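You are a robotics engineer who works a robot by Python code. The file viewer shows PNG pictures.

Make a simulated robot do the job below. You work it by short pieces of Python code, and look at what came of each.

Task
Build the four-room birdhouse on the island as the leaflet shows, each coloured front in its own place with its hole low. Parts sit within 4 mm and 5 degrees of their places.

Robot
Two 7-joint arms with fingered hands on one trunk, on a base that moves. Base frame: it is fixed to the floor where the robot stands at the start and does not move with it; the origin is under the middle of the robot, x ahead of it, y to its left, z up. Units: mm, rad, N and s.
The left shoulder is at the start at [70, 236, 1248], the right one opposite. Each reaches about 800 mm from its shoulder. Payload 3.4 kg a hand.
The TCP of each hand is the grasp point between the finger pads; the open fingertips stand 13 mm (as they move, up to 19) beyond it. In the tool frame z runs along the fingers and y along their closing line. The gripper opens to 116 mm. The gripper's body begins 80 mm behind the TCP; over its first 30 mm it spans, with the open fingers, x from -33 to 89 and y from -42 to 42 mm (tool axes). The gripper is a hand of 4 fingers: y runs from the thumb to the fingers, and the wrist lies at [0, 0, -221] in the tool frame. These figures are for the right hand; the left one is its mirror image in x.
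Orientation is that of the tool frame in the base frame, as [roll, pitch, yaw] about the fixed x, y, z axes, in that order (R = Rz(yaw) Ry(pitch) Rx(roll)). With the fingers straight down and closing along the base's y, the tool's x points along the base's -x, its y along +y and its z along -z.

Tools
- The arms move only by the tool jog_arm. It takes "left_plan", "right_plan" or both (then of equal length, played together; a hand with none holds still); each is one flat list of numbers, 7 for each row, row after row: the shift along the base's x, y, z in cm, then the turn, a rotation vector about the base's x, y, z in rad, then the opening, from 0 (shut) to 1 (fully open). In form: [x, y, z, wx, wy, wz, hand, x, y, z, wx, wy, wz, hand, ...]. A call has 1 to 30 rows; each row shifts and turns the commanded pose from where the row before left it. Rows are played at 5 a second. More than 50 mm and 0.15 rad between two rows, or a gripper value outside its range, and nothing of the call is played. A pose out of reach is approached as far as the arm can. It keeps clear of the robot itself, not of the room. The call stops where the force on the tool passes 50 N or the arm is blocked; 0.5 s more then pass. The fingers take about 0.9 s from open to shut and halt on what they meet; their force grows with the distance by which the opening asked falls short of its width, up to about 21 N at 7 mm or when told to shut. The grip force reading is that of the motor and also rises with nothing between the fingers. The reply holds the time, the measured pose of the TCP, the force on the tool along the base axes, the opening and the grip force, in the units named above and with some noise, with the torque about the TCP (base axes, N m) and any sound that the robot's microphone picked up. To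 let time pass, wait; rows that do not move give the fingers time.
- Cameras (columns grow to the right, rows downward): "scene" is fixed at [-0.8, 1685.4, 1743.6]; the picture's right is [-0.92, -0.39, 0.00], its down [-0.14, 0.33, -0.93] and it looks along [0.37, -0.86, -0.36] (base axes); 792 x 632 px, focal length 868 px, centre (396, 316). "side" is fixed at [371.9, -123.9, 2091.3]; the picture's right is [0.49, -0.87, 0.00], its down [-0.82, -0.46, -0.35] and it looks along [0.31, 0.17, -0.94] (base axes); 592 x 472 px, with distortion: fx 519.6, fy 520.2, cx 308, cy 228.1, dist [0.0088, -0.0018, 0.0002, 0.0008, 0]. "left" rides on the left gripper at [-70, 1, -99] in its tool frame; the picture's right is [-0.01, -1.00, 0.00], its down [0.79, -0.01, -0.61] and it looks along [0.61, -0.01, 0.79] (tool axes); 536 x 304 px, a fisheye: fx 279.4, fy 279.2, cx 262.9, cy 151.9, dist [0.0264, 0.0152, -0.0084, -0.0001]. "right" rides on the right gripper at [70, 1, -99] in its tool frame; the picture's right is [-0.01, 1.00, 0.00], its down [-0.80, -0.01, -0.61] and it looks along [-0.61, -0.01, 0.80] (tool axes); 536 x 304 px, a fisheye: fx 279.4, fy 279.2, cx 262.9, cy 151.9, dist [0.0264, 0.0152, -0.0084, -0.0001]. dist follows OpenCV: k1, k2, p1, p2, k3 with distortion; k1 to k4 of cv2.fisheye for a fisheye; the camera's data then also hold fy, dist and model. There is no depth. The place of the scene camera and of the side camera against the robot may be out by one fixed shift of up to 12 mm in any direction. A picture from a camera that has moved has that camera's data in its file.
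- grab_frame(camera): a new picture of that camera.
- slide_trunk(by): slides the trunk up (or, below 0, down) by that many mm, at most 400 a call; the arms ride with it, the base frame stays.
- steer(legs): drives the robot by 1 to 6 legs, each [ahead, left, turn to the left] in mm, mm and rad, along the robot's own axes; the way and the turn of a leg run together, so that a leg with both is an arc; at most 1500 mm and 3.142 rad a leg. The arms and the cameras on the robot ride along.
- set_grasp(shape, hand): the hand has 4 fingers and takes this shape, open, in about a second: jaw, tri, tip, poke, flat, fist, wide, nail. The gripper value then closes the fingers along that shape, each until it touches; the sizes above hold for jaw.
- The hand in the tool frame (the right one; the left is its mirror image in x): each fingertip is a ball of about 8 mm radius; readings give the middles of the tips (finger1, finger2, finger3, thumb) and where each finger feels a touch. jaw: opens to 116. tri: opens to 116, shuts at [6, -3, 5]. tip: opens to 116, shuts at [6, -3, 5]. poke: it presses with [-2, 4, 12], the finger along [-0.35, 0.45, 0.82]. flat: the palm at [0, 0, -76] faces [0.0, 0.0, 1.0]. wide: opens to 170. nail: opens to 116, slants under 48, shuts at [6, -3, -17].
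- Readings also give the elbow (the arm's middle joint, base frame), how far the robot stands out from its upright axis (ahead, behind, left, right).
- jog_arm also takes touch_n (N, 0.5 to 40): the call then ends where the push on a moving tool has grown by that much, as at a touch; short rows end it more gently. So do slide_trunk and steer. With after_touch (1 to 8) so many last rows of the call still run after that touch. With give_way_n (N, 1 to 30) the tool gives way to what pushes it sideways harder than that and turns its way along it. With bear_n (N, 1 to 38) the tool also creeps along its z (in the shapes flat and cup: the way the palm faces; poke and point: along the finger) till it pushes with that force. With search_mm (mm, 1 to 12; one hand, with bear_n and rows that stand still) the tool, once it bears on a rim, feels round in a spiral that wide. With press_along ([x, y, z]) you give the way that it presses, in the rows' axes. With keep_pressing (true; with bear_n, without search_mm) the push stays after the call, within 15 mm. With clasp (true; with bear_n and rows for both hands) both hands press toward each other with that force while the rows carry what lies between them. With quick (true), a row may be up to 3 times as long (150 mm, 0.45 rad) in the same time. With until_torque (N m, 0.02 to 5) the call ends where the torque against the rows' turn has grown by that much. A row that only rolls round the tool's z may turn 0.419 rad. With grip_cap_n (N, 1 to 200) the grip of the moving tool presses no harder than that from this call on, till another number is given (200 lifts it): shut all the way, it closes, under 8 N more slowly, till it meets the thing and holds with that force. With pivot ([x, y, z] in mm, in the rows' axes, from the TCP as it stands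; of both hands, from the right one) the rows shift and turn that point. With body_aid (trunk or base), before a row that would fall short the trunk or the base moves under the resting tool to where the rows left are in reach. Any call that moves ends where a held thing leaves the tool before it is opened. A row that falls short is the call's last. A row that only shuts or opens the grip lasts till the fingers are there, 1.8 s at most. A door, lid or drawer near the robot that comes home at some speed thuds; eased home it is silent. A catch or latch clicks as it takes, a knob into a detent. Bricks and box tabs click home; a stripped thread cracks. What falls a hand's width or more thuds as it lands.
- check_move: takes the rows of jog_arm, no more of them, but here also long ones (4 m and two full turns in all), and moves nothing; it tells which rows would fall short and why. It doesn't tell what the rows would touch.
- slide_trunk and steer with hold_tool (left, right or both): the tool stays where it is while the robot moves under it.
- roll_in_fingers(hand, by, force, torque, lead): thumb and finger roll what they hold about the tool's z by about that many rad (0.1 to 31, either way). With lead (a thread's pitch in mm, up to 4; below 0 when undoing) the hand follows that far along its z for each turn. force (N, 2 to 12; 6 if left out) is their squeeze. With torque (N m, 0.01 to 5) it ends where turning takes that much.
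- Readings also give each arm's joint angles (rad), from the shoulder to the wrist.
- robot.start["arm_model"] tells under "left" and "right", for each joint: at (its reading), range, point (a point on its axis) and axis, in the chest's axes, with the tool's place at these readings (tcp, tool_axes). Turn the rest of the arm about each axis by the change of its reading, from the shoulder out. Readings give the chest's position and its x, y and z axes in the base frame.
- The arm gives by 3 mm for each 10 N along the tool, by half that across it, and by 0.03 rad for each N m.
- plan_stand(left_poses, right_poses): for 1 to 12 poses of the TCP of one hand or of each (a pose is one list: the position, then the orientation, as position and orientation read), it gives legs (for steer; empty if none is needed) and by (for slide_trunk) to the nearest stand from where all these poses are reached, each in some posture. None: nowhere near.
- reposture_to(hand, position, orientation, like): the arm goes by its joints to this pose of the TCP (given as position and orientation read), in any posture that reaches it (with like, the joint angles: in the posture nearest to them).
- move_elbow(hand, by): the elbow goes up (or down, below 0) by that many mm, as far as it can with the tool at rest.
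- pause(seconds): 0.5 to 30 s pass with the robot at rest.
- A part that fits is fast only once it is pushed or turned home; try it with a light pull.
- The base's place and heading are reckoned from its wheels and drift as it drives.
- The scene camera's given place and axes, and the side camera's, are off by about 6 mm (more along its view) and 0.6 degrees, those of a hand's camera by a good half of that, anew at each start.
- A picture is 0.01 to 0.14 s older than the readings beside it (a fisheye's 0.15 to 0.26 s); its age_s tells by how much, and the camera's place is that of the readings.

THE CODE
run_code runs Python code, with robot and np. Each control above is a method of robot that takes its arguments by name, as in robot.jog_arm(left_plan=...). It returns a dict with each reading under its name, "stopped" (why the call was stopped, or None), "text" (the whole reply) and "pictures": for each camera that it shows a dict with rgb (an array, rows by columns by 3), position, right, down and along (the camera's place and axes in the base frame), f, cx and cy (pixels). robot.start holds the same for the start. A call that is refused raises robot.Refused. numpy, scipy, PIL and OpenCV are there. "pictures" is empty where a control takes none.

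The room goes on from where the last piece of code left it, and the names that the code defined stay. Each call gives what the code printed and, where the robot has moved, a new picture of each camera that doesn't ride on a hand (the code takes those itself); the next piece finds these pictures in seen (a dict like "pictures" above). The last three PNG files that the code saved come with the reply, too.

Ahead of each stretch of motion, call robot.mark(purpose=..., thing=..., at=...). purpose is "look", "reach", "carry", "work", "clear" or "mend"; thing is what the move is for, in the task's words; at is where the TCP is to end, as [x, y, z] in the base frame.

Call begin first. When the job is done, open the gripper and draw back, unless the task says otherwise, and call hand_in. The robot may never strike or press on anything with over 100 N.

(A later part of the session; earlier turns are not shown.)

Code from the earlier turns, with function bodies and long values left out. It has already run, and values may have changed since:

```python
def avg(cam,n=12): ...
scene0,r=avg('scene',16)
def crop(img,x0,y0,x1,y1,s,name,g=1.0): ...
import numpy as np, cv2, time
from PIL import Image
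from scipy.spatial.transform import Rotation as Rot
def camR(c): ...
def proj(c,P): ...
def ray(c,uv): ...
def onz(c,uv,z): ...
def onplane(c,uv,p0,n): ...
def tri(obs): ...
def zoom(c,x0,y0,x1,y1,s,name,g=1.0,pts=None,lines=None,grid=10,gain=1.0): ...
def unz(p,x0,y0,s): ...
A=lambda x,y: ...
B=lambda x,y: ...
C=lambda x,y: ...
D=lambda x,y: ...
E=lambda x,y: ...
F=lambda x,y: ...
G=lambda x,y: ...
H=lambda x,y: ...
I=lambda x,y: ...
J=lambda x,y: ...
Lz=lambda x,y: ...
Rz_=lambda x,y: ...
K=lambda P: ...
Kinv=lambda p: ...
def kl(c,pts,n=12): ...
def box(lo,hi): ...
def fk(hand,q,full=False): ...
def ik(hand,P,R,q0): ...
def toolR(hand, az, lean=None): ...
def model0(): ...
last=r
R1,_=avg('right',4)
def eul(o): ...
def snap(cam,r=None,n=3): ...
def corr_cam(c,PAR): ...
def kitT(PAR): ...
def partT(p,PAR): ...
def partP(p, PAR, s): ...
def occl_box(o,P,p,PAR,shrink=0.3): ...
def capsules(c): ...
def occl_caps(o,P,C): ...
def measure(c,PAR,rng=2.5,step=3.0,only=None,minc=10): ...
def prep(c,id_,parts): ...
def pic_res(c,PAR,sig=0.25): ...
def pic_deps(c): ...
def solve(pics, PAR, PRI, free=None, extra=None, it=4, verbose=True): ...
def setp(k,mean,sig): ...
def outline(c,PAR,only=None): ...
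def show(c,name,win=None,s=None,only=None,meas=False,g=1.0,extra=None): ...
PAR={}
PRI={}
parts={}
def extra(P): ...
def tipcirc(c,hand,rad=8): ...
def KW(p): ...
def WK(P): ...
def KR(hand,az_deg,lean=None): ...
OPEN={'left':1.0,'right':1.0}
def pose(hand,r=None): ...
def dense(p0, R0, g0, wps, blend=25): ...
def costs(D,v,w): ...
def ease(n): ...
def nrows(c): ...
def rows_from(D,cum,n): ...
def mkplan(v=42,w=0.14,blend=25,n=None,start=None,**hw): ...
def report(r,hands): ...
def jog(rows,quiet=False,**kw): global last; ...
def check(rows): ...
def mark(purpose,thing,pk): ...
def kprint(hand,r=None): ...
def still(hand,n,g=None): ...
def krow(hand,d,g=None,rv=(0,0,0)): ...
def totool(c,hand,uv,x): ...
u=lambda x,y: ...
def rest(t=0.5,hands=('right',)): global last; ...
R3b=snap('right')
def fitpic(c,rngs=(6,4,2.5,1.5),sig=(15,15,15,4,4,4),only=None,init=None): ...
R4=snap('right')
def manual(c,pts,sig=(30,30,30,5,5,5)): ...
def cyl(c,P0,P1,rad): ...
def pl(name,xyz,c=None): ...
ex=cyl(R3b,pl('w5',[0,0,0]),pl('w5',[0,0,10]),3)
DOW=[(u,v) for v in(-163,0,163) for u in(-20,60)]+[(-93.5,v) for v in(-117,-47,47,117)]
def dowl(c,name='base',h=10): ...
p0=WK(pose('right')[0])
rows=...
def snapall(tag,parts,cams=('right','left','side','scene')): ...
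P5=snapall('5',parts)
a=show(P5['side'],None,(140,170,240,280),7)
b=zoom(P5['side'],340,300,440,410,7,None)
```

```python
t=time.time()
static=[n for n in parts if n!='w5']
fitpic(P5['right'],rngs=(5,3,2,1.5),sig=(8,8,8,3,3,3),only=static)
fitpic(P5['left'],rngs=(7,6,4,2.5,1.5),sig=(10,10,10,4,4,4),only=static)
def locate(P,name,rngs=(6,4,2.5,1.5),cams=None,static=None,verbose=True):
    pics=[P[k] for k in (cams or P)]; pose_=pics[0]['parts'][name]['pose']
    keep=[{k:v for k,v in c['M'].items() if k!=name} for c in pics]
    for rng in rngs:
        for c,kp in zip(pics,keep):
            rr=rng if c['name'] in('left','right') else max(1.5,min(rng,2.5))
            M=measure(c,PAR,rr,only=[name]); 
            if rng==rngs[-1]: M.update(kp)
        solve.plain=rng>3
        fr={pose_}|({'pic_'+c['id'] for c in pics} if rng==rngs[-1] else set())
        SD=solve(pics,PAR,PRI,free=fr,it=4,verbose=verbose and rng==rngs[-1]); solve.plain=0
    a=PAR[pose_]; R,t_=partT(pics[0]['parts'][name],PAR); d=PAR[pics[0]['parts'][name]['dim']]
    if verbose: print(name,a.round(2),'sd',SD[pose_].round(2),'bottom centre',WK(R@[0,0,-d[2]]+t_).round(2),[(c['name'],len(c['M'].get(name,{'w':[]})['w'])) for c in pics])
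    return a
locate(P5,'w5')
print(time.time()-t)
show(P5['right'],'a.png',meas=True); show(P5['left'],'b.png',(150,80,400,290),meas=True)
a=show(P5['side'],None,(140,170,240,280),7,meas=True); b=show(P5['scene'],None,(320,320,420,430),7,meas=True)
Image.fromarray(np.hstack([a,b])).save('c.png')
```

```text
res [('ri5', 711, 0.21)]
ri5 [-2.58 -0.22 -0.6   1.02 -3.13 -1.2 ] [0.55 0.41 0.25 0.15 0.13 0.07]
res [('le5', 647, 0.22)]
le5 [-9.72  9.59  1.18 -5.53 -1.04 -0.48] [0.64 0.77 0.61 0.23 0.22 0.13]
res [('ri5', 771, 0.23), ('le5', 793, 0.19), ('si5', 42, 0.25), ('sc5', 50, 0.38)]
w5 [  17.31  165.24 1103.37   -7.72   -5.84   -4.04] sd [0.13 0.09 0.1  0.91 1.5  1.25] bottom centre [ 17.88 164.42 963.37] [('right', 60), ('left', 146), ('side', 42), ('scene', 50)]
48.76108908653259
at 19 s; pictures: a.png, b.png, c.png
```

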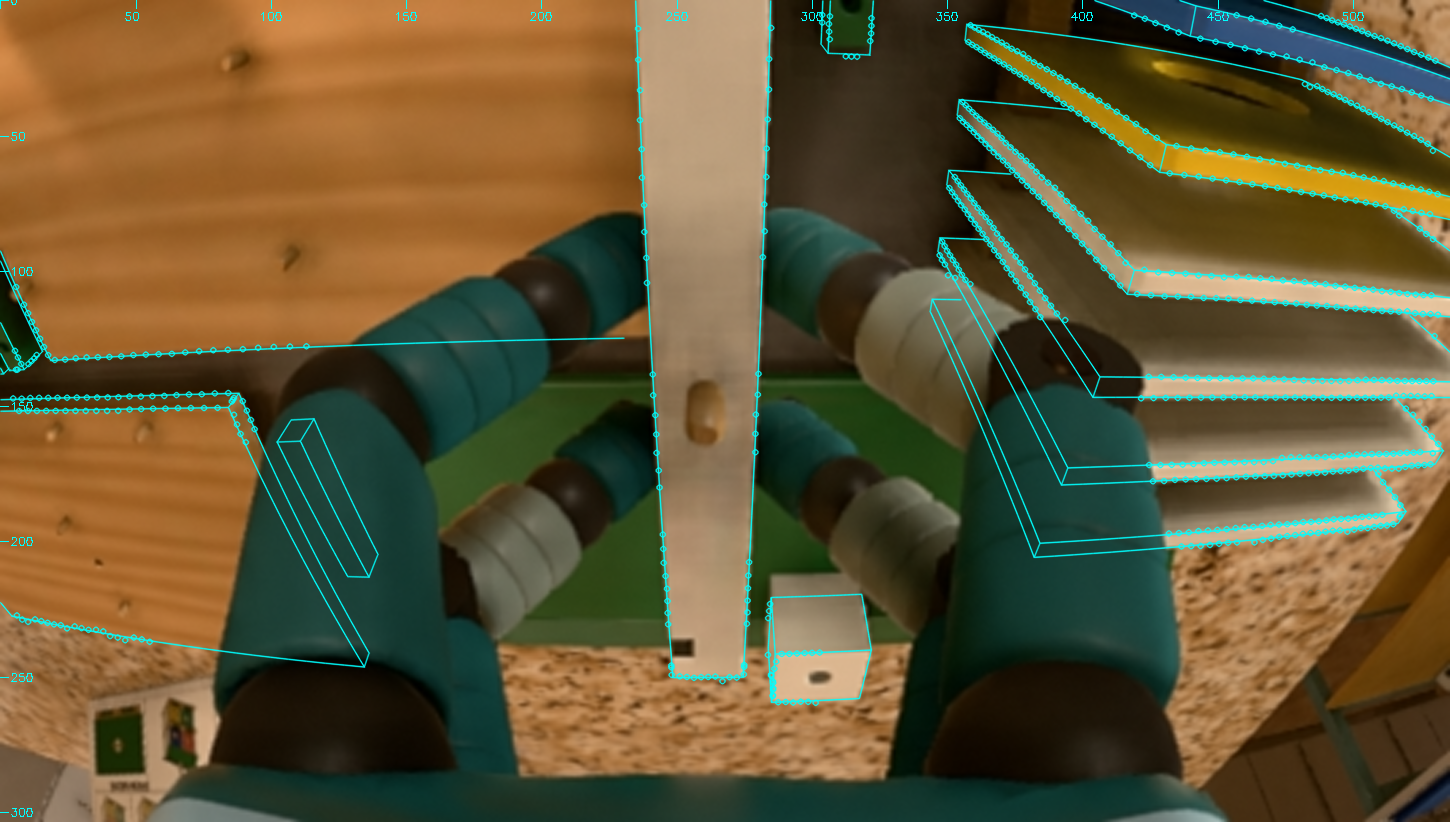

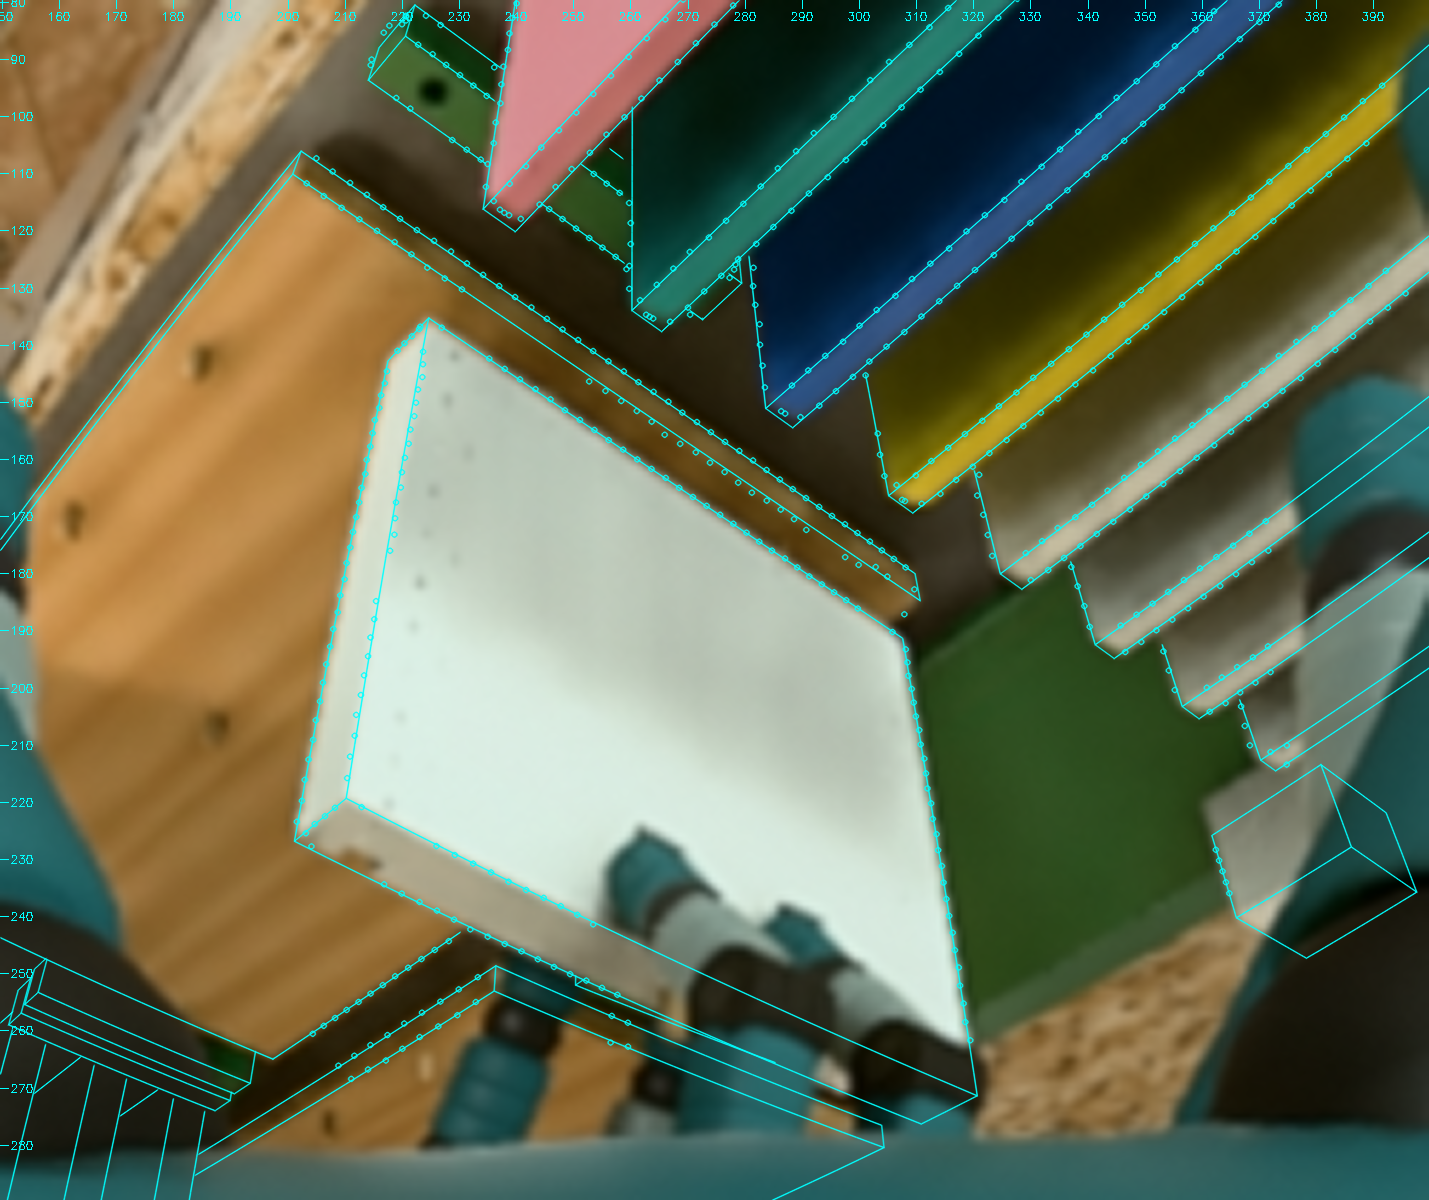

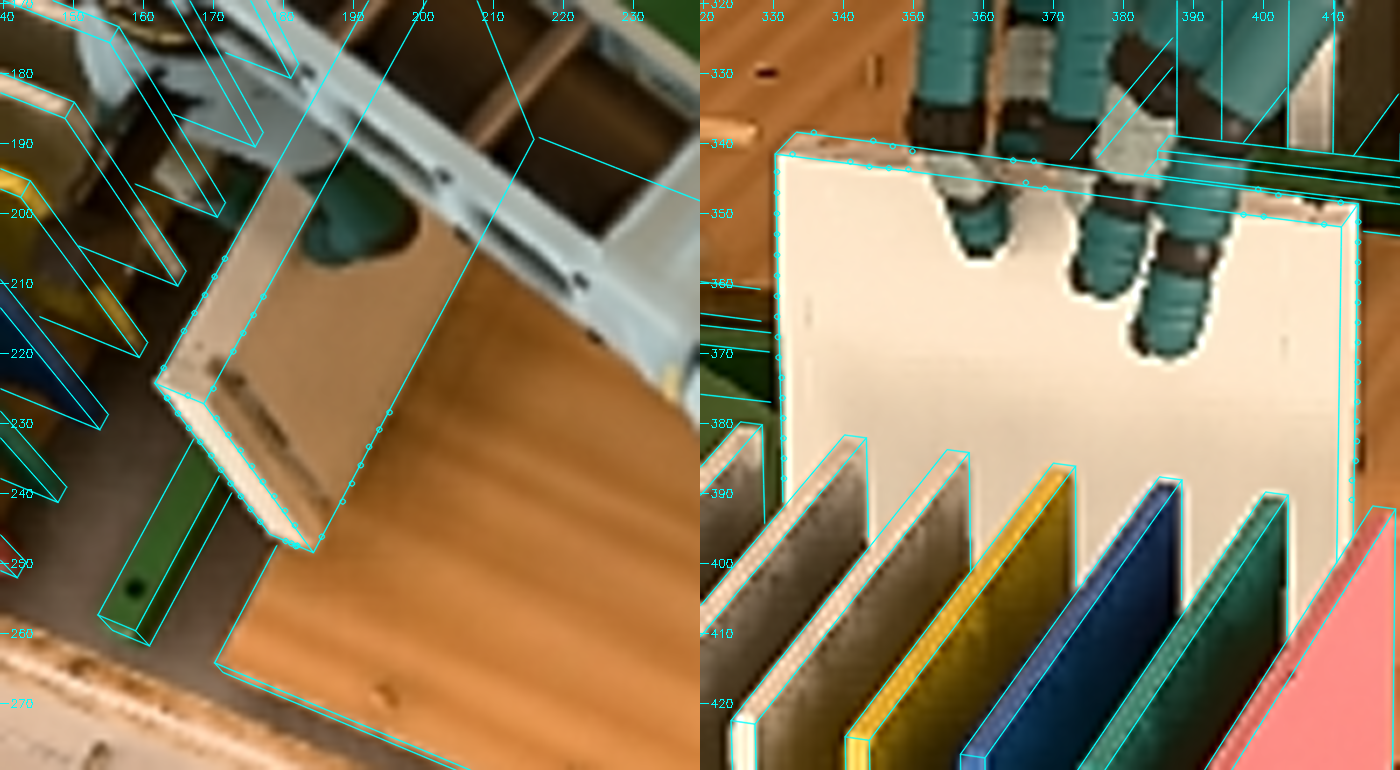

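```python
def goal(hand,name,bot,yaw=0.0,level=1.0):
    p=parts[name]; R,t=partT(p,PAR); d=PAR[p['dim']]; b=R@[0,0,-d[2]]+t
    Rt=kitT(PAR)[0]@Rot.from_euler('z',p.get('yaw0',0)+yaw).as_matrix(); rv=Rot.from_matrix(Rt@R.T).as_rotvec(); rv[:2]*=level
    dR=Rot.from_rotvec(rv).as_matrix(); ph,Rh=pose(hand)
    return KW(bot)+dR@(ph-b),dR@Rh
ZB=PAR['base'][2]; print(ZB)
pg,Rg=goal('right','w5',[20,163,ZB+14])
rows=mkplan(v=2,right=[(pg,Rg)])['right']
rows=np.vstack([rows,[krow('right',[0,0,-2.0])]*8])
mark('carry','left side wall',WK(pg)-[0,0,14])
z0=WK(pose('right')[0])[2]; zb0=963.37
r=jog({'right':rows},touch_n=4)
print('bottom above base',zb0+WK(pose('right')[0])[2]-z0-ZB)
```

```text
946.8327405991815
t 21.9 stopped stopped in row 11 (right hand): the force on the tool changed by as much as was asked; the commanded pose now lies on the row's line, as far along as the tool got
right kit [  21.13  161.09 1082.  ] az -179.48 z-axis [0.0019, 0.0086, -1.0] F [ 1.6 -0.2  0.4] T [-0.01 -0.01  0.05] w 12.3 gf 20.3 q [1.709, -0.23, -1.545, 1.08, -1.45, 1.618, 2.875]
  | right_fingertips: [[19.4, 14.3, 3.6], [-19.1, 13.3, 3.5], [-19.5, -13.1, 4.0], [18.8, -11.4, 3.7]]
  | right_touch: [[19.0, 9.0, 4.7], [-18.5, 7.8, 3.6], [-18.4, -8.1, 4.5], [18.9, -7.4, 3.5]]
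  | right joints allow a turn about the tool's z of: [0.175, -5.76]
  | stopped in row 11 (right hand): the force on the tool changed by as much as was asked; the commanded pose now lies on the row's line, as far along as the tool got
bottom above base -0.5627405991813248
at 22 s; pictures: scene, side
```

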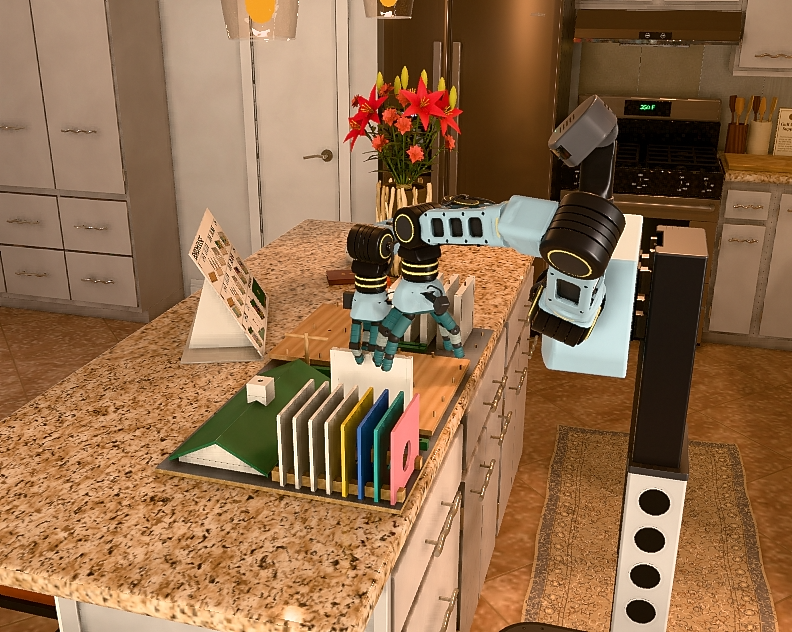

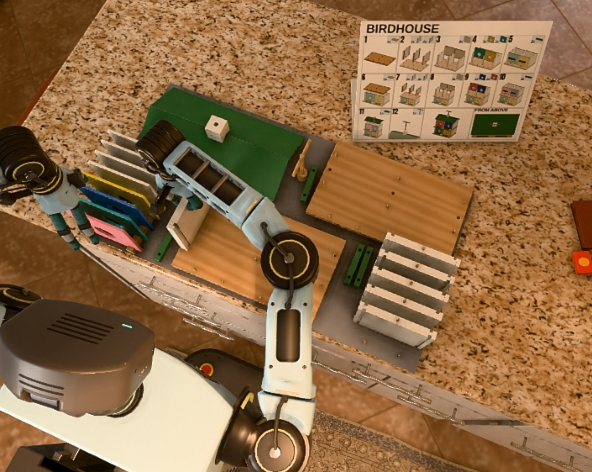

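```python
def refit(tag,name,guess,cams=('right','left','side','scene'),sig=(2,2,2,20,15,15),static=None,rngs=(4,2.5,1.5),prev=None):
    key=name+'_'+tag; setp(key,guess,sig); parts[name]=dict(parts[name],pose=key)
    P=snapall(tag,parts,cams)
    for cam in cams:
        if cam in('left','right'):
            st=static or [n for n in parts if n!=name]
            init=PICI.get(cam)
            fitpic(P[cam],rngs=(5,3,1.5),sig=(10,10,10,4,4,4),only=st,init=init); PICI[cam]=PAR['pic_'+P[cam]['id']].copy()
    locate(P,name,rngs=rngs)
    return P
PICI={'right':PAR['pic_ri5'].copy(),'left':PAR['pic_le5'].copy()}
P6=refit('6','w5',[20,163,ZB+140,0,0,0],cams=('left','side','scene'))
show(P6['left'],'b.png',(150,80,400,290),only=['w5','base'])
mark('work','left side wall',WK(pose('right')[0]))
r=jog({'right':still('right',8)},bear_n=15)
```

```text
res [('le6', 634, 0.21)]
le6 [-9.5   9.87  1.38 -5.67 -0.92 -0.23] [0.59 0.73 0.58 0.22 0.21 0.12]
res [('le6', 770, 0.2), ('si6', 40, 0.18), ('sc6', 51, 0.3)]
w5 [  19.89  162.79 1086.82    1.92    0.95    0.82] sd [0.13 0.18 0.16 2.04 1.79 1.47] bottom centre [ 19.77 162.93 946.82] [('left', 136), ('side', 40), ('scene', 51)]
t 23.6 stopped None
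right kit [  21.13  160.19 1080.4 ] az -179.48 z-axis [0.0019, 0.0106, -0.9999] F [ 2.3  0.4 11.2] T [-0.02  0.03  0.01] w 12.7 gf 21.0 q [1.707, -0.229, -1.546, 1.08, -1.452, 1.614, 2.873]
  | right_fingertips: [[19.2, 13.2, 3.7], [-19.1, 13.3, 3.5], [-19.5, -13.1, 4.0], [18.8, -11.4, 3.7]]
  | right_touch: [[19.3, 9.5, 3.4], [-18.5, 7.6, 4.4], [-19.2, -7.6, 4.7], [18.6, -7.3, 4.4]]
  | right joints allow a turn about the tool's z of: [0.175, -5.76]
at 24 s; pictures: scene, side, b.png
```

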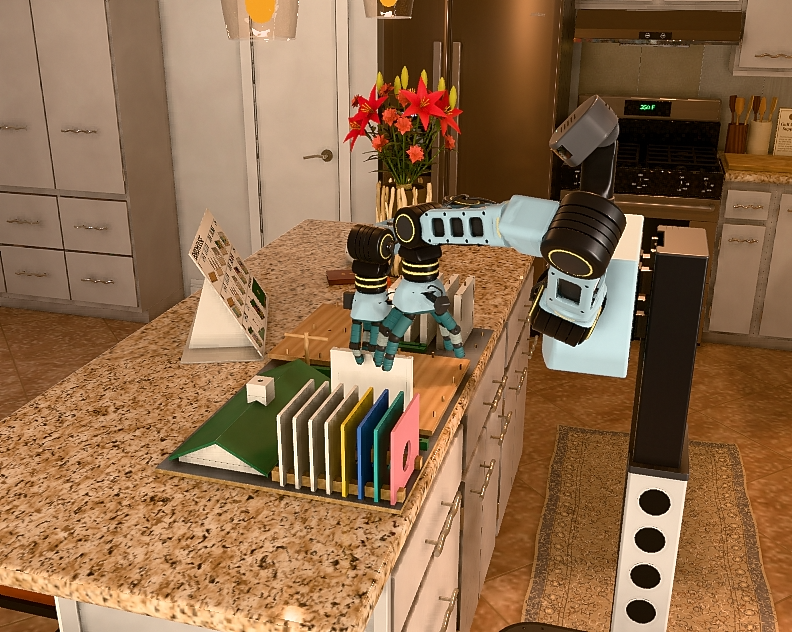

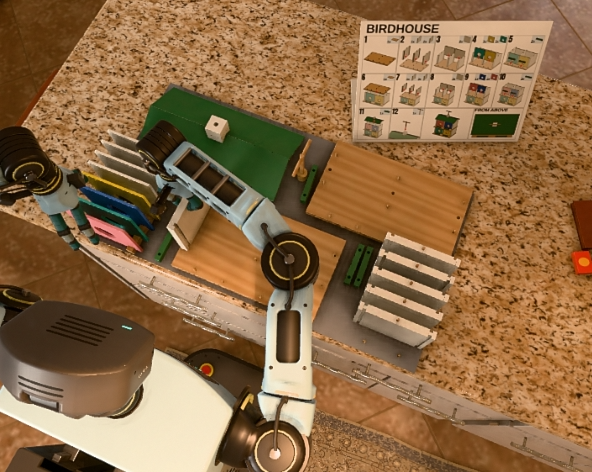

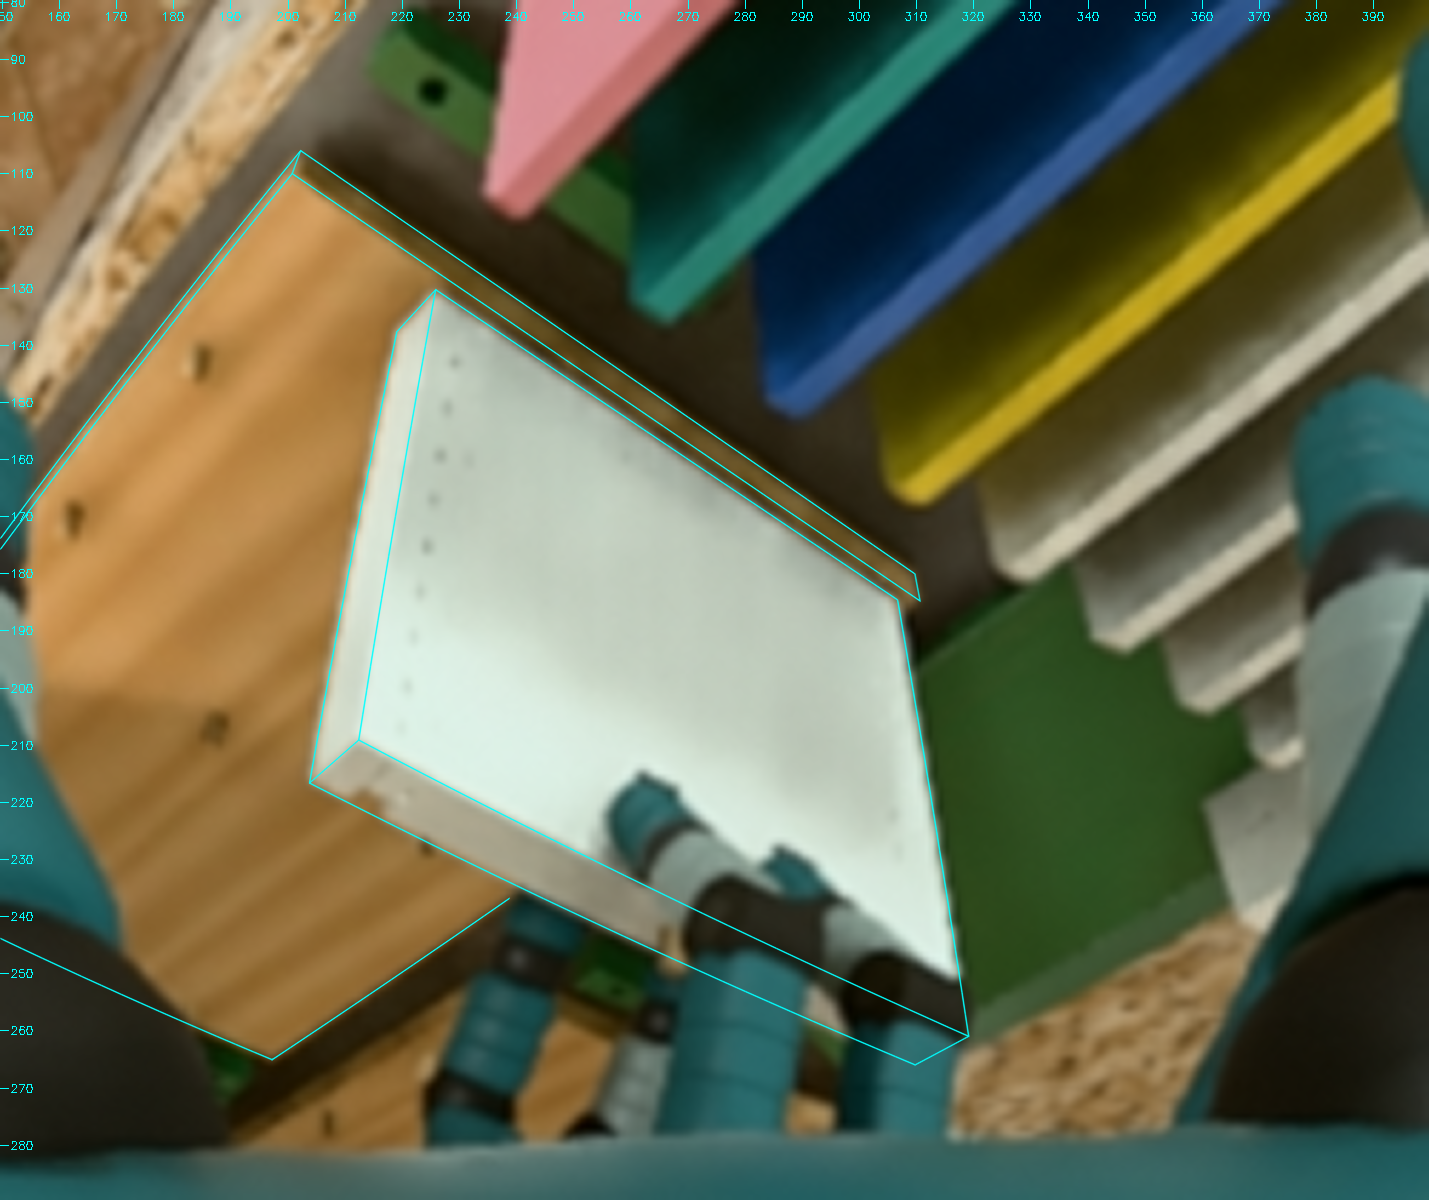

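```python
rest()
r=jog({'right':np.array([krow('right',[0,0,1.0])]*4+[krow('right',[0,0,0])]*3)},touch_n=8)
```

```text
t 24.1 stopped None
right kit [  21.12  160.09 1080.4 ] az -179.48 z-axis [0.0019, 0.0106, -0.9999] F [ 2.3  0.4 13.7] T [0.03 0.03 0.02] w 12.7 gf 21.3 q [1.707, -0.229, -1.546, 1.08, -1.452, 1.614, 2.873]
  | right_fingertips: [[19.2, 13.2, 3.7], [-19.1, 13.3, 3.5], [-19.5, -13.1, 4.0], [18.8, -11.4, 3.7]]
  | right_touch: [[19.1, 8.6, 3.6], [-19.1, 8.4, 4.0], [-19.0, -8.1, 3.8], [18.6, -7.5, 3.5]]
t 25.7 stopped None
right kit [  21.13  160.19 1080.7 ] az -179.48 z-axis [0.0019, 0.0086, -1.0] F [2.2 0.5 6.6] T [-0.01  0.03 -0.02] w 12.3 gf 21.1 q [1.709, -0.229, -1.546, 1.082, -1.45, 1.616, 2.876]
  | right_fingertips: [[19.2, 13.2, 3.7], [-19.1, 13.3, 3.5], [-19.5, -13.1, 4.0], [18.8, -11.4, 3.7]]
  | right_touch: [[18.9, 8.6, 4.3], [-19.1, 8.2, 4.3], [-18.9, -7.7, 4.0], [19.0, -6.6, 4.3]]
  | right joints allow a turn about the tool's z of: [0.175, -5.76]
at 26 s; pictures: scene, side
```

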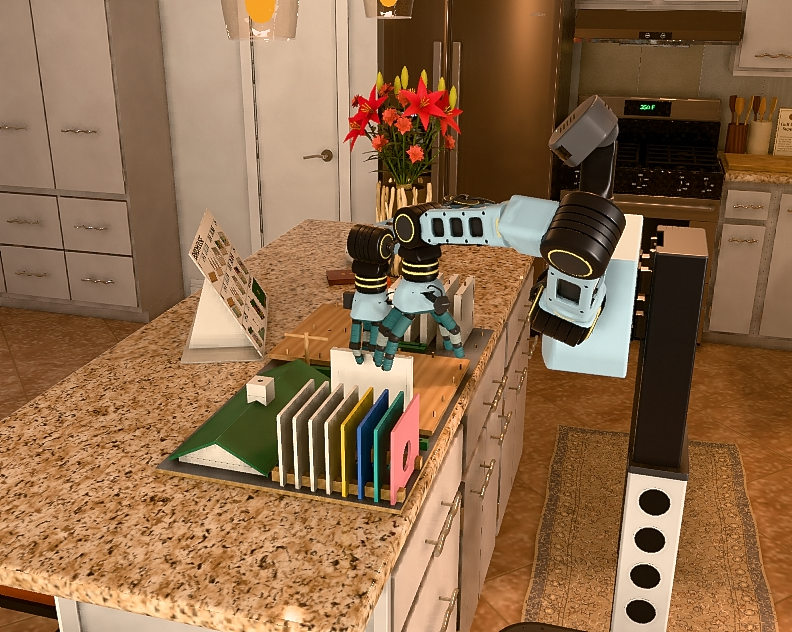

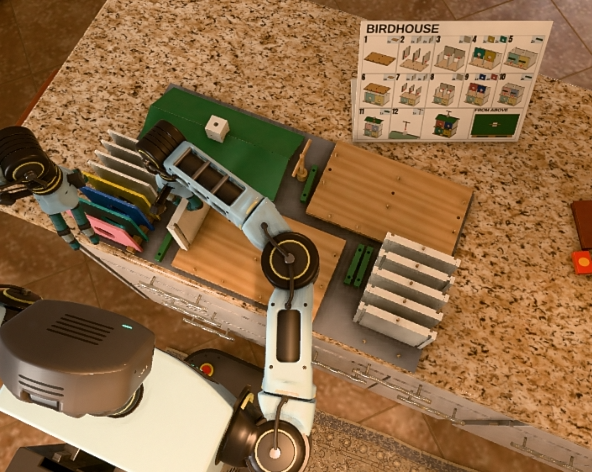

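```python
r=jog({'right':np.array([krow('right',[0,0,2.2])]*3+[krow('right',[0,0,0])]*3)})
```

```text
t 27.1 stopped None
right kit [  21.47  160.55 1086.4 ] az -179.53 z-axis [-0.0021, 0.0076, -1.0] F [-0.2  0.2 -1.1] T [-0.03 -0.01  0.  ] w 12.2 gf 20.8 q [1.716, -0.232, -1.541, 1.073, -1.443, 1.627, 2.871]
  | right_fingertips: [[19.2, 13.2, 3.7], [-19.1, 13.3, 3.5], [-19.5, -13.1, 4.0], [18.8, -11.4, 3.7]]
  | right_touch: [[19.3, 7.9, 4.0], [-18.4, 8.6, 4.3], [-19.3, -7.5, 4.2], [19.3, -7.8, 3.8]]
  | right joints allow a turn about the tool's z of: [0.175, -5.76]
at 27 s; pictures: scene, side
```

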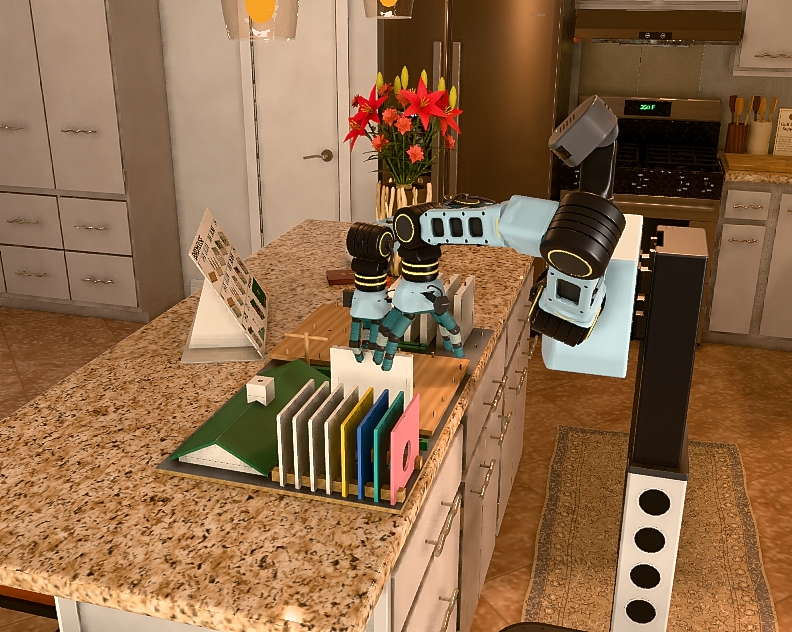

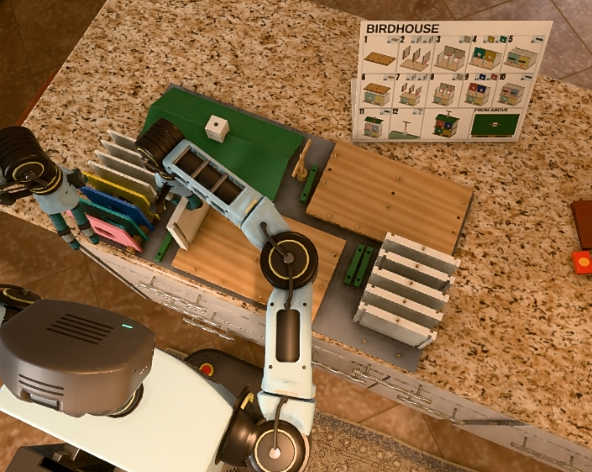

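```python
mark('work','left side wall',[21.3,160.7,1082])
r=jog({'right':np.array([krow('right',[0,0,4.0])]*2+[krow('right',[0,0,0])]+[krow('right',[0,0,-2.0])]*8)},touch_n=4)
print(WK(pose('right')[0]))
if WK(pose('right')[0])[2]<1083.5:
    r=jog({'right':still('right',10)},bear_n=26)
```

```text
t 29.9 stopped stopped in row 11 (right hand): the force on the tool changed by as much as was asked; the commanded pose now lies on the row's line, as far along as the tool got
right kit [  21.09  161.6  1083.  ] az -179.42 z-axis [-0.0021, 0.0066, -1.0] F [ 1.6 -0.5  0.8] T [-0.06 -0.03 -0.01] w 12.2 gf 21.1 q [1.71, -0.237, -1.548, 1.072, -1.447, 1.62, 2.875]
  | right_fingertips: [[19.2, 13.2, 3.7], [-19.1, 13.3, 3.5], [-19.5, -13.1, 4.0], [18.8, -11.4, 3.7]]
  | right_touch: [[18.6, 8.4, 4.0], [-19.2, 8.3, 3.3], [-19.0, -8.7, 4.4], [19.6, -8.0, 4.5]]
  | right joints allow a turn about the tool's z of: [0.175, -5.76]
  | stopped in row 11 (right hand): the force on the tool changed by as much as was asked; the commanded pose now lies on the row's line, as far along as the tool got
[  21.091  161.602 1083.   ]
t 32.1 stopped None
right kit [  20.77  161.44 1080.4 ] az -179.42 z-axis [0.0039, 0.0096, -0.9999] F [ 4.3 -0.2 20. ] T [0.01 0.05 0.07] w 13.2 gf 21.2 q [1.705, -0.237, -1.55, 1.07, -1.45, 1.613, 2.869]
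  | right_fingertips: [[19.2, 13.2, 3.7], [-19.1, 13.3, 3.5], [-18.7, -11.8, 2.8], [18.4, -12.3, 4.0]]
  | right_touch: [[19.3, 9.0, 4.2], [-18.7, 8.2, 3.4], [-18.3, -8.5, 3.7], [18.2, -7.4, 3.8]]
  | right joints allow a turn about the tool's z of: [0.175, -5.76]
at 32 s; pictures: scene, side
```

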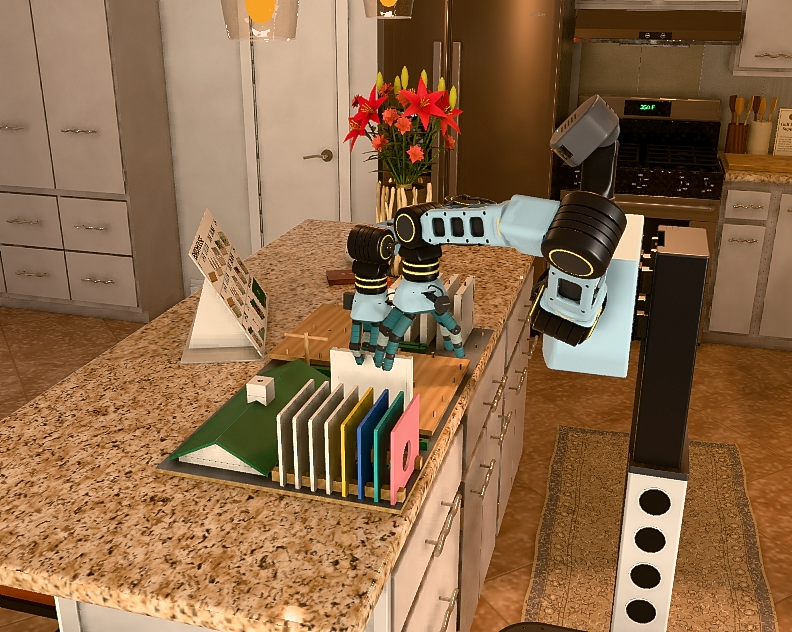

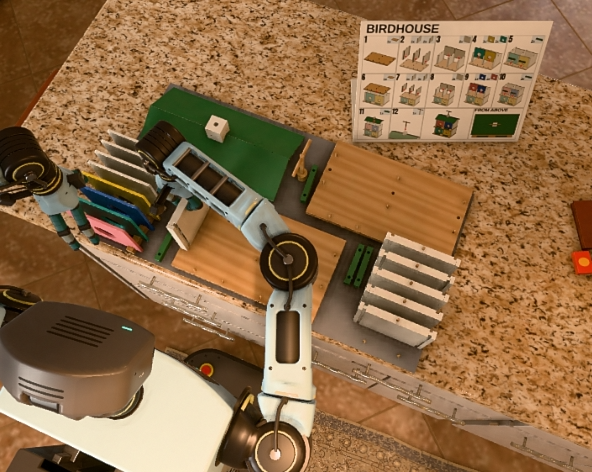

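```python
print(last['right_force'])
f=last['right_force'][2]
r=jog({'right':np.array([krow('right',[0,0,3.5])]*3+[krow('right',[0,0,0])]*3)})
for i in range(4):
    z=WK(pose('right')[0])[2]; fz=last['right_mean force'][2]
    if fz<-3 or z>1084.5: break
    r=jog({'right':np.array([krow('right',[0,0,max(1.5,(fz+2)/2.5)])]+[krow('right',[0,0,0])]*3)})
```

```text
[4.0, -0.3, 24.7]
t 33.4 stopped None
right kit [  22.59  162.33 1081.4 ] az -179.42 z-axis [-0.0011, 0.0056, -1.0] F [ 0.9 -0.1  0.3] T [ 0.02 -0.04  0.01] w 13.6 gf 20.8 q [1.71, -0.234, -1.548, 1.077, -1.447, 1.618, 2.875]
  | right_fingertips: [[18.9, 13.6, 4.7], [-19.1, 13.3, 3.5], [-18.7, -11.8, 2.8], [18.9, -11.6, 4.5]]
  | right_touch: [[18.8, 9.2, 3.9], [-18.9, 7.2, 3.8], [-19.4, -7.8, 4.1], [18.1, -6.4, 4.1]]
  | right joints allow a turn about the tool's z of: [0.175, -5.76]
t 34.4 stopped None
right kit [  21.77  163.13 1082.6 ] az -179.48 z-axis [0.0019, 0.0056, -1.0] F [ 0.4 -0.3 -1.7] T [-0.04 -0.05 -0.05] w 13.6 gf 20.9 q [1.712, -0.239, -1.546, 1.068, -1.445, 1.62, 2.871]
  | right_fingertips: [[18.9, 13.6, 4.7], [-19.1, 13.3, 3.5], [-18.9, -12.2, 4.5], [18.9, -11.6, 4.5]]
  | right_touch: [[19.1, 8.5, 4.3], [-19.0, 8.0, 4.3], [-19.6, -8.7, 3.6], [17.8, -7.6, 3.9]]
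  | right joints allow a turn about the tool's z of: [0.175, -5.76]
t 35.2 stopped None
right kit [  21.93  161.91 1086.2 ] az -179.53 z-axis [-0.0011, 0.0076, -1.0] F [ 0.3 -0.1 -1.1] T [-0.02 -0.05 -0.03] w 13.6 gf 21.2 q [1.716, -0.236, -1.545, 1.073, -1.443, 1.621, 2.875]
  | right_fingertips: [[18.9, 13.6, 4.7], [-19.1, 13.3, 3.5], [-19.0, -11.5, 2.9], [18.9, -11.6, 4.5]]
  | right_touch: [[18.2, 8.9, 4.2], [-17.7, 8.5, 4.2], [-19.7, -8.0, 4.4], [18.1, -6.8, 3.9]]
  | right joints allow a turn about the tool's z of: [0.175, -5.76]
at 35 s; pictures: scene, side
```

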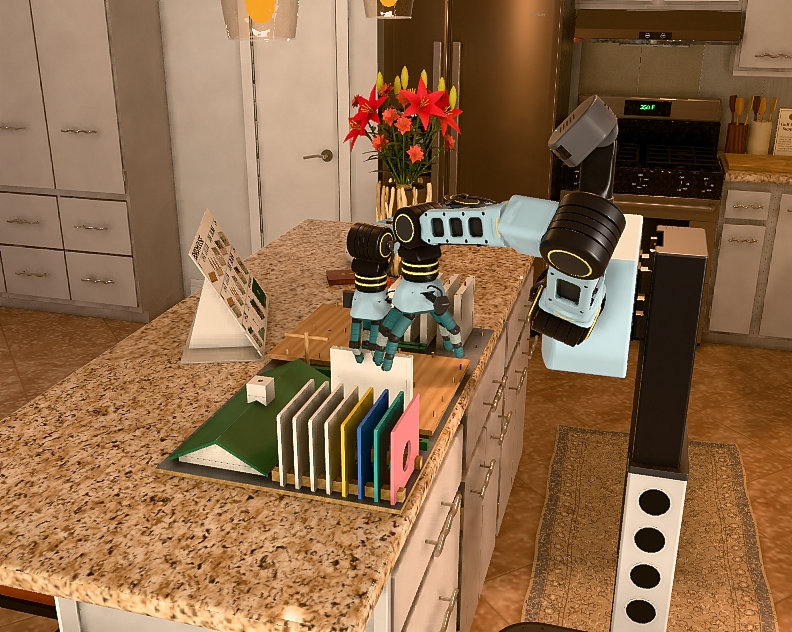

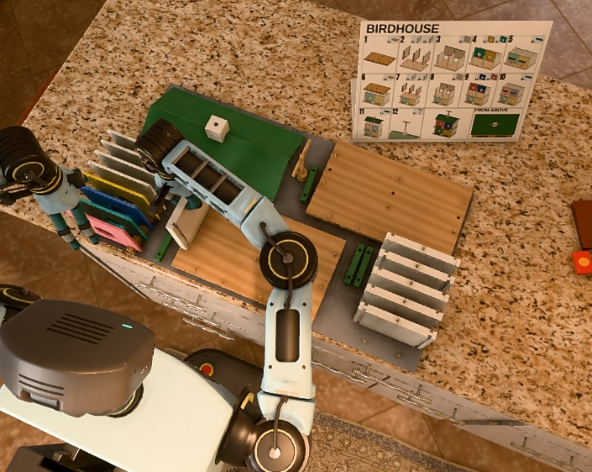

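```python
mark('carry','left side wall',[21.5,162,1081.5])
r=jog({'right':np.array([krow('right',[0,0,-2.0])]*4)},touch_n=4)
def release(hand,g,up,extra_wps=(),v=42,blend=20,**kw):
    p,R=pose(hand); r0=np.array([krow(hand,[0,0,0],g)]); OPEN[hand]=g
    rows=mkplan(v=v,blend=blend,**{hand:[(p+np.array([0,0,up]),R)]+list(extra_wps)})[hand]
    return np.vstack([r0,rows])
mark('clear','left side wall',[21.5,162,1125])
r=jog({'right':np.array([krow('right',[0,0,0],30/116)])},quiet=True)
p0=WK(pose('right')[0]); tp=[-52.7,-334.9,1083]
rows=mkplan(blend=[18,22],right=[(KW([p0[0],p0[1],1135]),None),(KW([tp[0],tp[1],1125]),KR('right',-90),20.5/116),(KW(tp),None)])
mark('reach','middle wall',[tp[0],tp[1],1063])
r=jog(rows); rest()
setp('w5f',[20,163,ZB+140,0,0,0],[.5,.5,.5,5,5,5]); parts['w5']=dict(parts['w5'],pose='w5f')
def truepose(c,hand):
    # hand pose as seen by its own camera (per-picture correction applied)
    p,R=pose(hand,c['st']); P2=dict(PAR); P2.pop('pic_'+c['id'],None)
    c0=corr_cam(c,P2); c1=corr_cam(c,PAR); dR=camR(c1).T@camR(c0)
    return c1['position']+dR@(p-c0['position']),dR@R
def handpic(hand,tag,only=None,init=None,rngs=(6,4,2.5,1.5)):
    c=snap(hand); prep(c,hand[:2]+tag,parts); fitpic(c,rngs=rngs,sig=(8,8,8,4,4,4),only=only,init=init)
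    p,R=truepose(c,hand); Rl=kitT(PAR)[0].T@R; cam=Rl[:,0]*(1 if hand=='right' else -1)
    print('true',WK(p).round(2),'az %.2f'%np.degrees(np.arctan2(cam[1],cam[0])),Rl[:,2].round(4),'offset',(WK(p)-WK(pose(hand)[0])).round(2))
    return c
c=handpic('right','7'); show(c,'a.png')
```

```text
t 36.6 stopped stopped in row 4 (right hand): the force on the tool changed by as much as was asked; the commanded pose now lies on the row's line, as far along as the tool got
right kit [  20.34  163.8  1082.  ] az -179.53 z-axis [-0.0011, 0.0076, -1.0] F [ 0.7 -0.9  0.2] T [-0.02 -0.08 -0.03] w 13.6 gf 20.7 q [1.71, -0.236, -1.548, 1.072, -1.445, 1.618, 2.873]
  | right_fingertips: [[18.9, 13.6, 4.7], [-19.1, 13.3, 3.5], [-18.6, -12.2, 4.3], [18.9, -11.6, 4.5]]
  | right_touch: [[19.1, 9.3, 4.0], [-18.1, 8.8, 4.1], [-18.9, -8.2, 4.4], [18.0, -7.0, 3.6]]
  | right joints allow a turn about the tool's z of: [0.175, -5.76]
  | stopped in row 4 (right hand): the force on the tool changed by as much as was asked; the commanded pose now lies on the row's line, as far along as the tool got
t 42.7 stopped None
right kit [ -51.12 -336.88 1081.7 ] az -89.81 z-axis [0.0006, -0.003, -1.0] F [-0.1 -0.1 -0.1] T [-0.02  0.    0.  ] w 20.7 gf 0.0 q [1.494, 1.546, -1.3, 2.175, -1.463, 1.731, 0.634]
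  | right_fingertips: [[19.7, 19.4, 5.1], [-19.0, 18.6, 4.7], [-18.6, -18.6, 5.1], [18.8, -18.4, 5.1]]
  | right joints allow a turn about the tool's z of: [2.269, -3.491]
t 43.2 stopped None
right kit [ -51.32 -336.86 1081.6 ] az -89.81 z-axis [0.0006, -0.003, -1.0] F [ 0.2 -0.1  0.2] T [0.04 0.01 0.03] w 20.7 gf 0.0 q [1.494, 1.546, -1.3, 2.176, -1.463, 1.731, 0.634]
  | right_fingertips: [[19.7, 19.4, 5.1], [-19.0, 18.6, 4.7], [-18.6, -18.6, 5.1], [18.8, -18.4, 5.1]]
res [('ri7', 275, 0.17)]
ri7 [ 1.3   2.14 -0.31 -0.14  1.44 -0.94] [0.94 0.49 0.68 0.08 0.28 0.19]
true [ -51.43 -336.41 1083.13] az -89.72 [-0.001 -0.004 -1.   ] offset [-0.11  0.45  1.53]
at 43 s; pictures: scene, side, a.png
```

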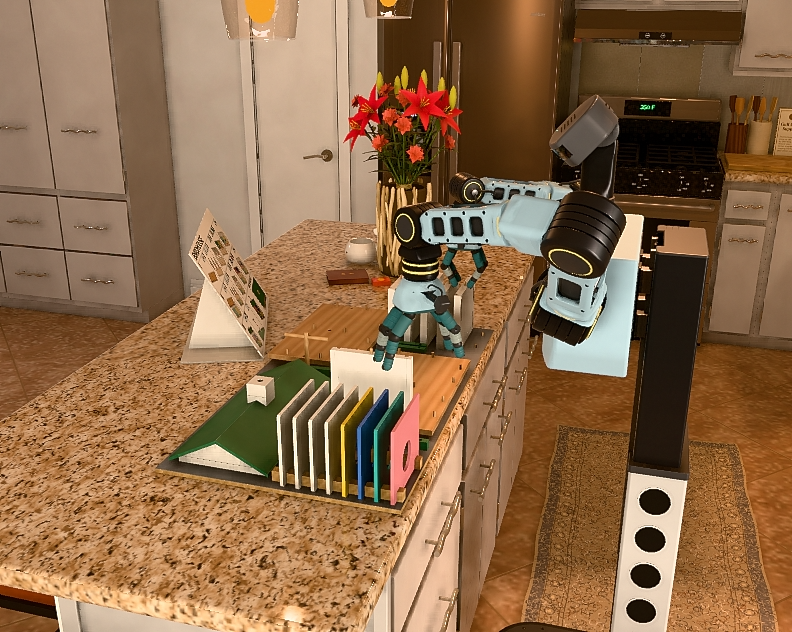

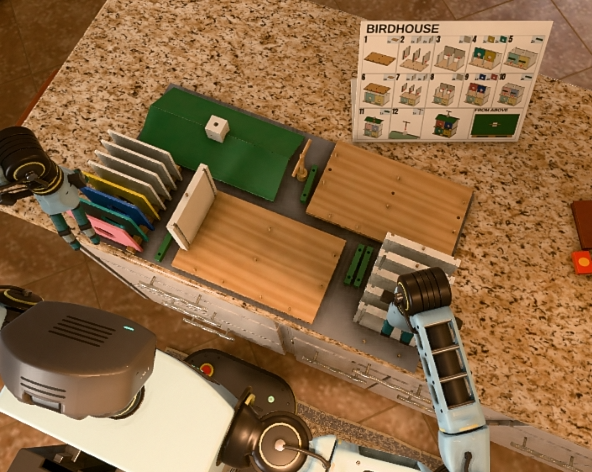

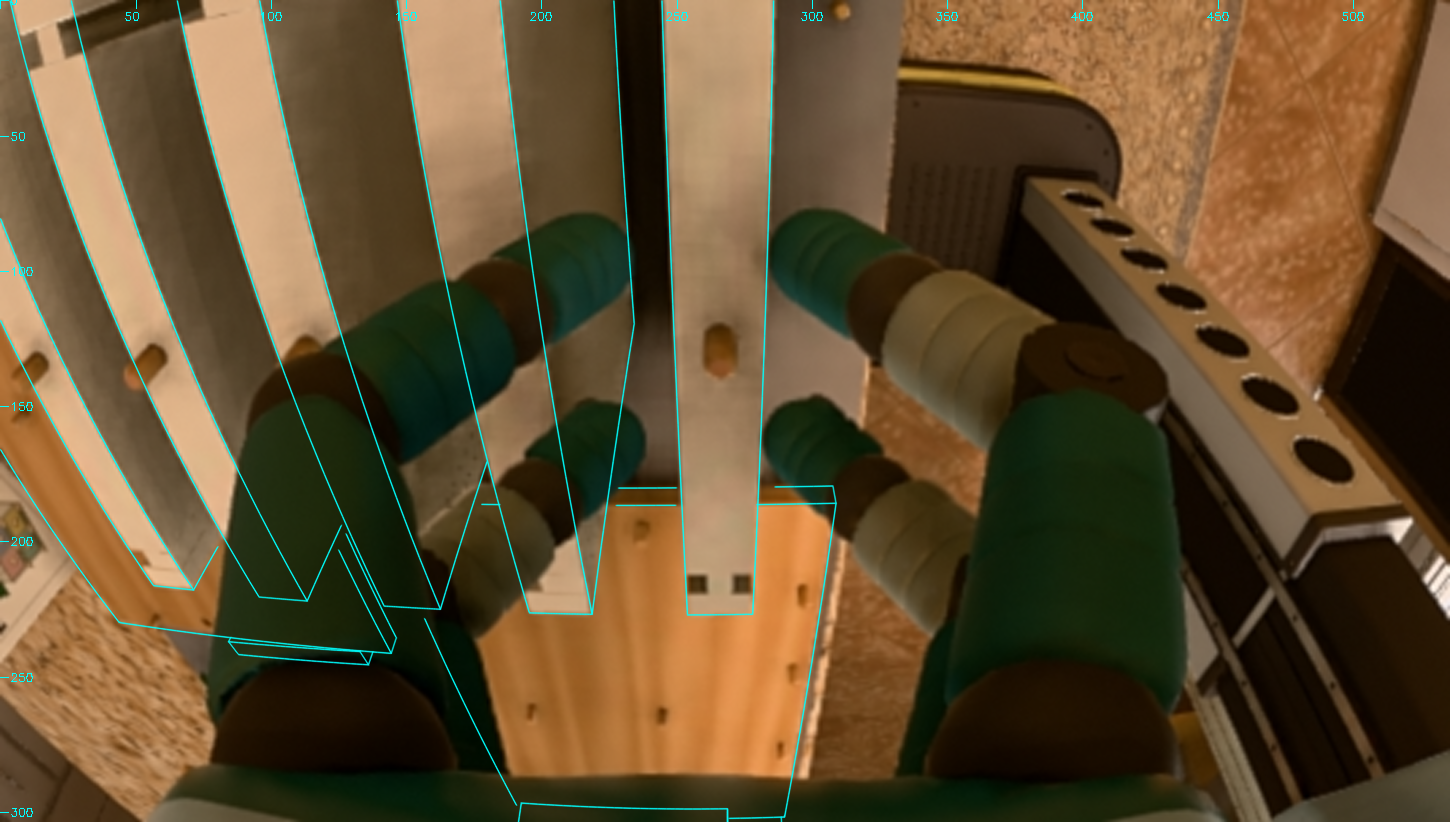

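```python
def inhand(c,hand,name):
    p,R=truepose(c,hand); Rw,tw=partT(c['parts'][name],PAR); return R.T@Rw,R.T@(tw-p)
Rih,tih=inhand(P5['right'],'right','w5'); print(tih,Rih.round(4))
def aim(c,hand,pk,R):
    # reading-frame pose that puts the true hand at (pk,R)
    pt,Rt=truepose(c,hand); pm,Rm=pose(hand,c['st']); return KW(pk)+(pm-pt),R@Rt.T@Rm
a=PAR['w4']
pg,Rg=aim(c,'right',[a[0]+0.6,a[1],1063.3],KR('right',-90-0.3))
rows=mkplan(v=6,right=[(pg,Rg)])
r=jog(rows,touch_n=4)
if not r['stopped']:
    r=jog({'right':still('right',1,0.0)})
```

```text
[-0.87   0.647 -4.994] [[-1.    -0.008 -0.005]
 [-0.008  1.     0.007]
 [ 0.005  0.007 -1.   ]]
t 44.6 stopped None
right kit [ -51.34 -337.06 1062.6 ] az -90.32 z-axis [-0.0036, -0.003, -1.0] F [ 0.2  0.4 -0.2] T [ 0.01 -0.04 -0.01] w 20.7 gf 0.0 q [1.454, 1.557, -1.326, 2.192, -1.497, 1.677, 0.642]
  | right_fingertips: [[19.7, 19.4, 5.1], [-19.0, 18.6, 4.7], [-18.9, -18.4, 4.8], [18.8, -18.4, 5.1]]
  | right joints allow a turn about the tool's z of: [2.269, -3.665]
t 45.7 stopped None
right kit [ -51.43 -336.95 1062.1 ] az -90.32 z-axis [-0.0036, -0.001, -1.0] F [-0.2 -0.   0.4] T [0.01 0.05 0.04] w 12.9 gf 20.6 q [1.454, 1.557, -1.328, 2.194, -1.497, 1.676, 0.642]
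  | right_fingertips: [[19.3, 14.1, 4.1], [-18.5, 14.4, 4.0], [-19.0, -11.5, 3.7], [19.2, -12.0, 3.0]]
  | right_touch: [[18.5, 9.0, 4.4], [-19.4, 8.7, 3.2], [-18.7, -6.1, 3.6], [18.7, -7.6, 4.1]]
  | right joints allow a turn about the tool's z of: [2.269, -3.665]
at 46 s; pictures: scene, side
```

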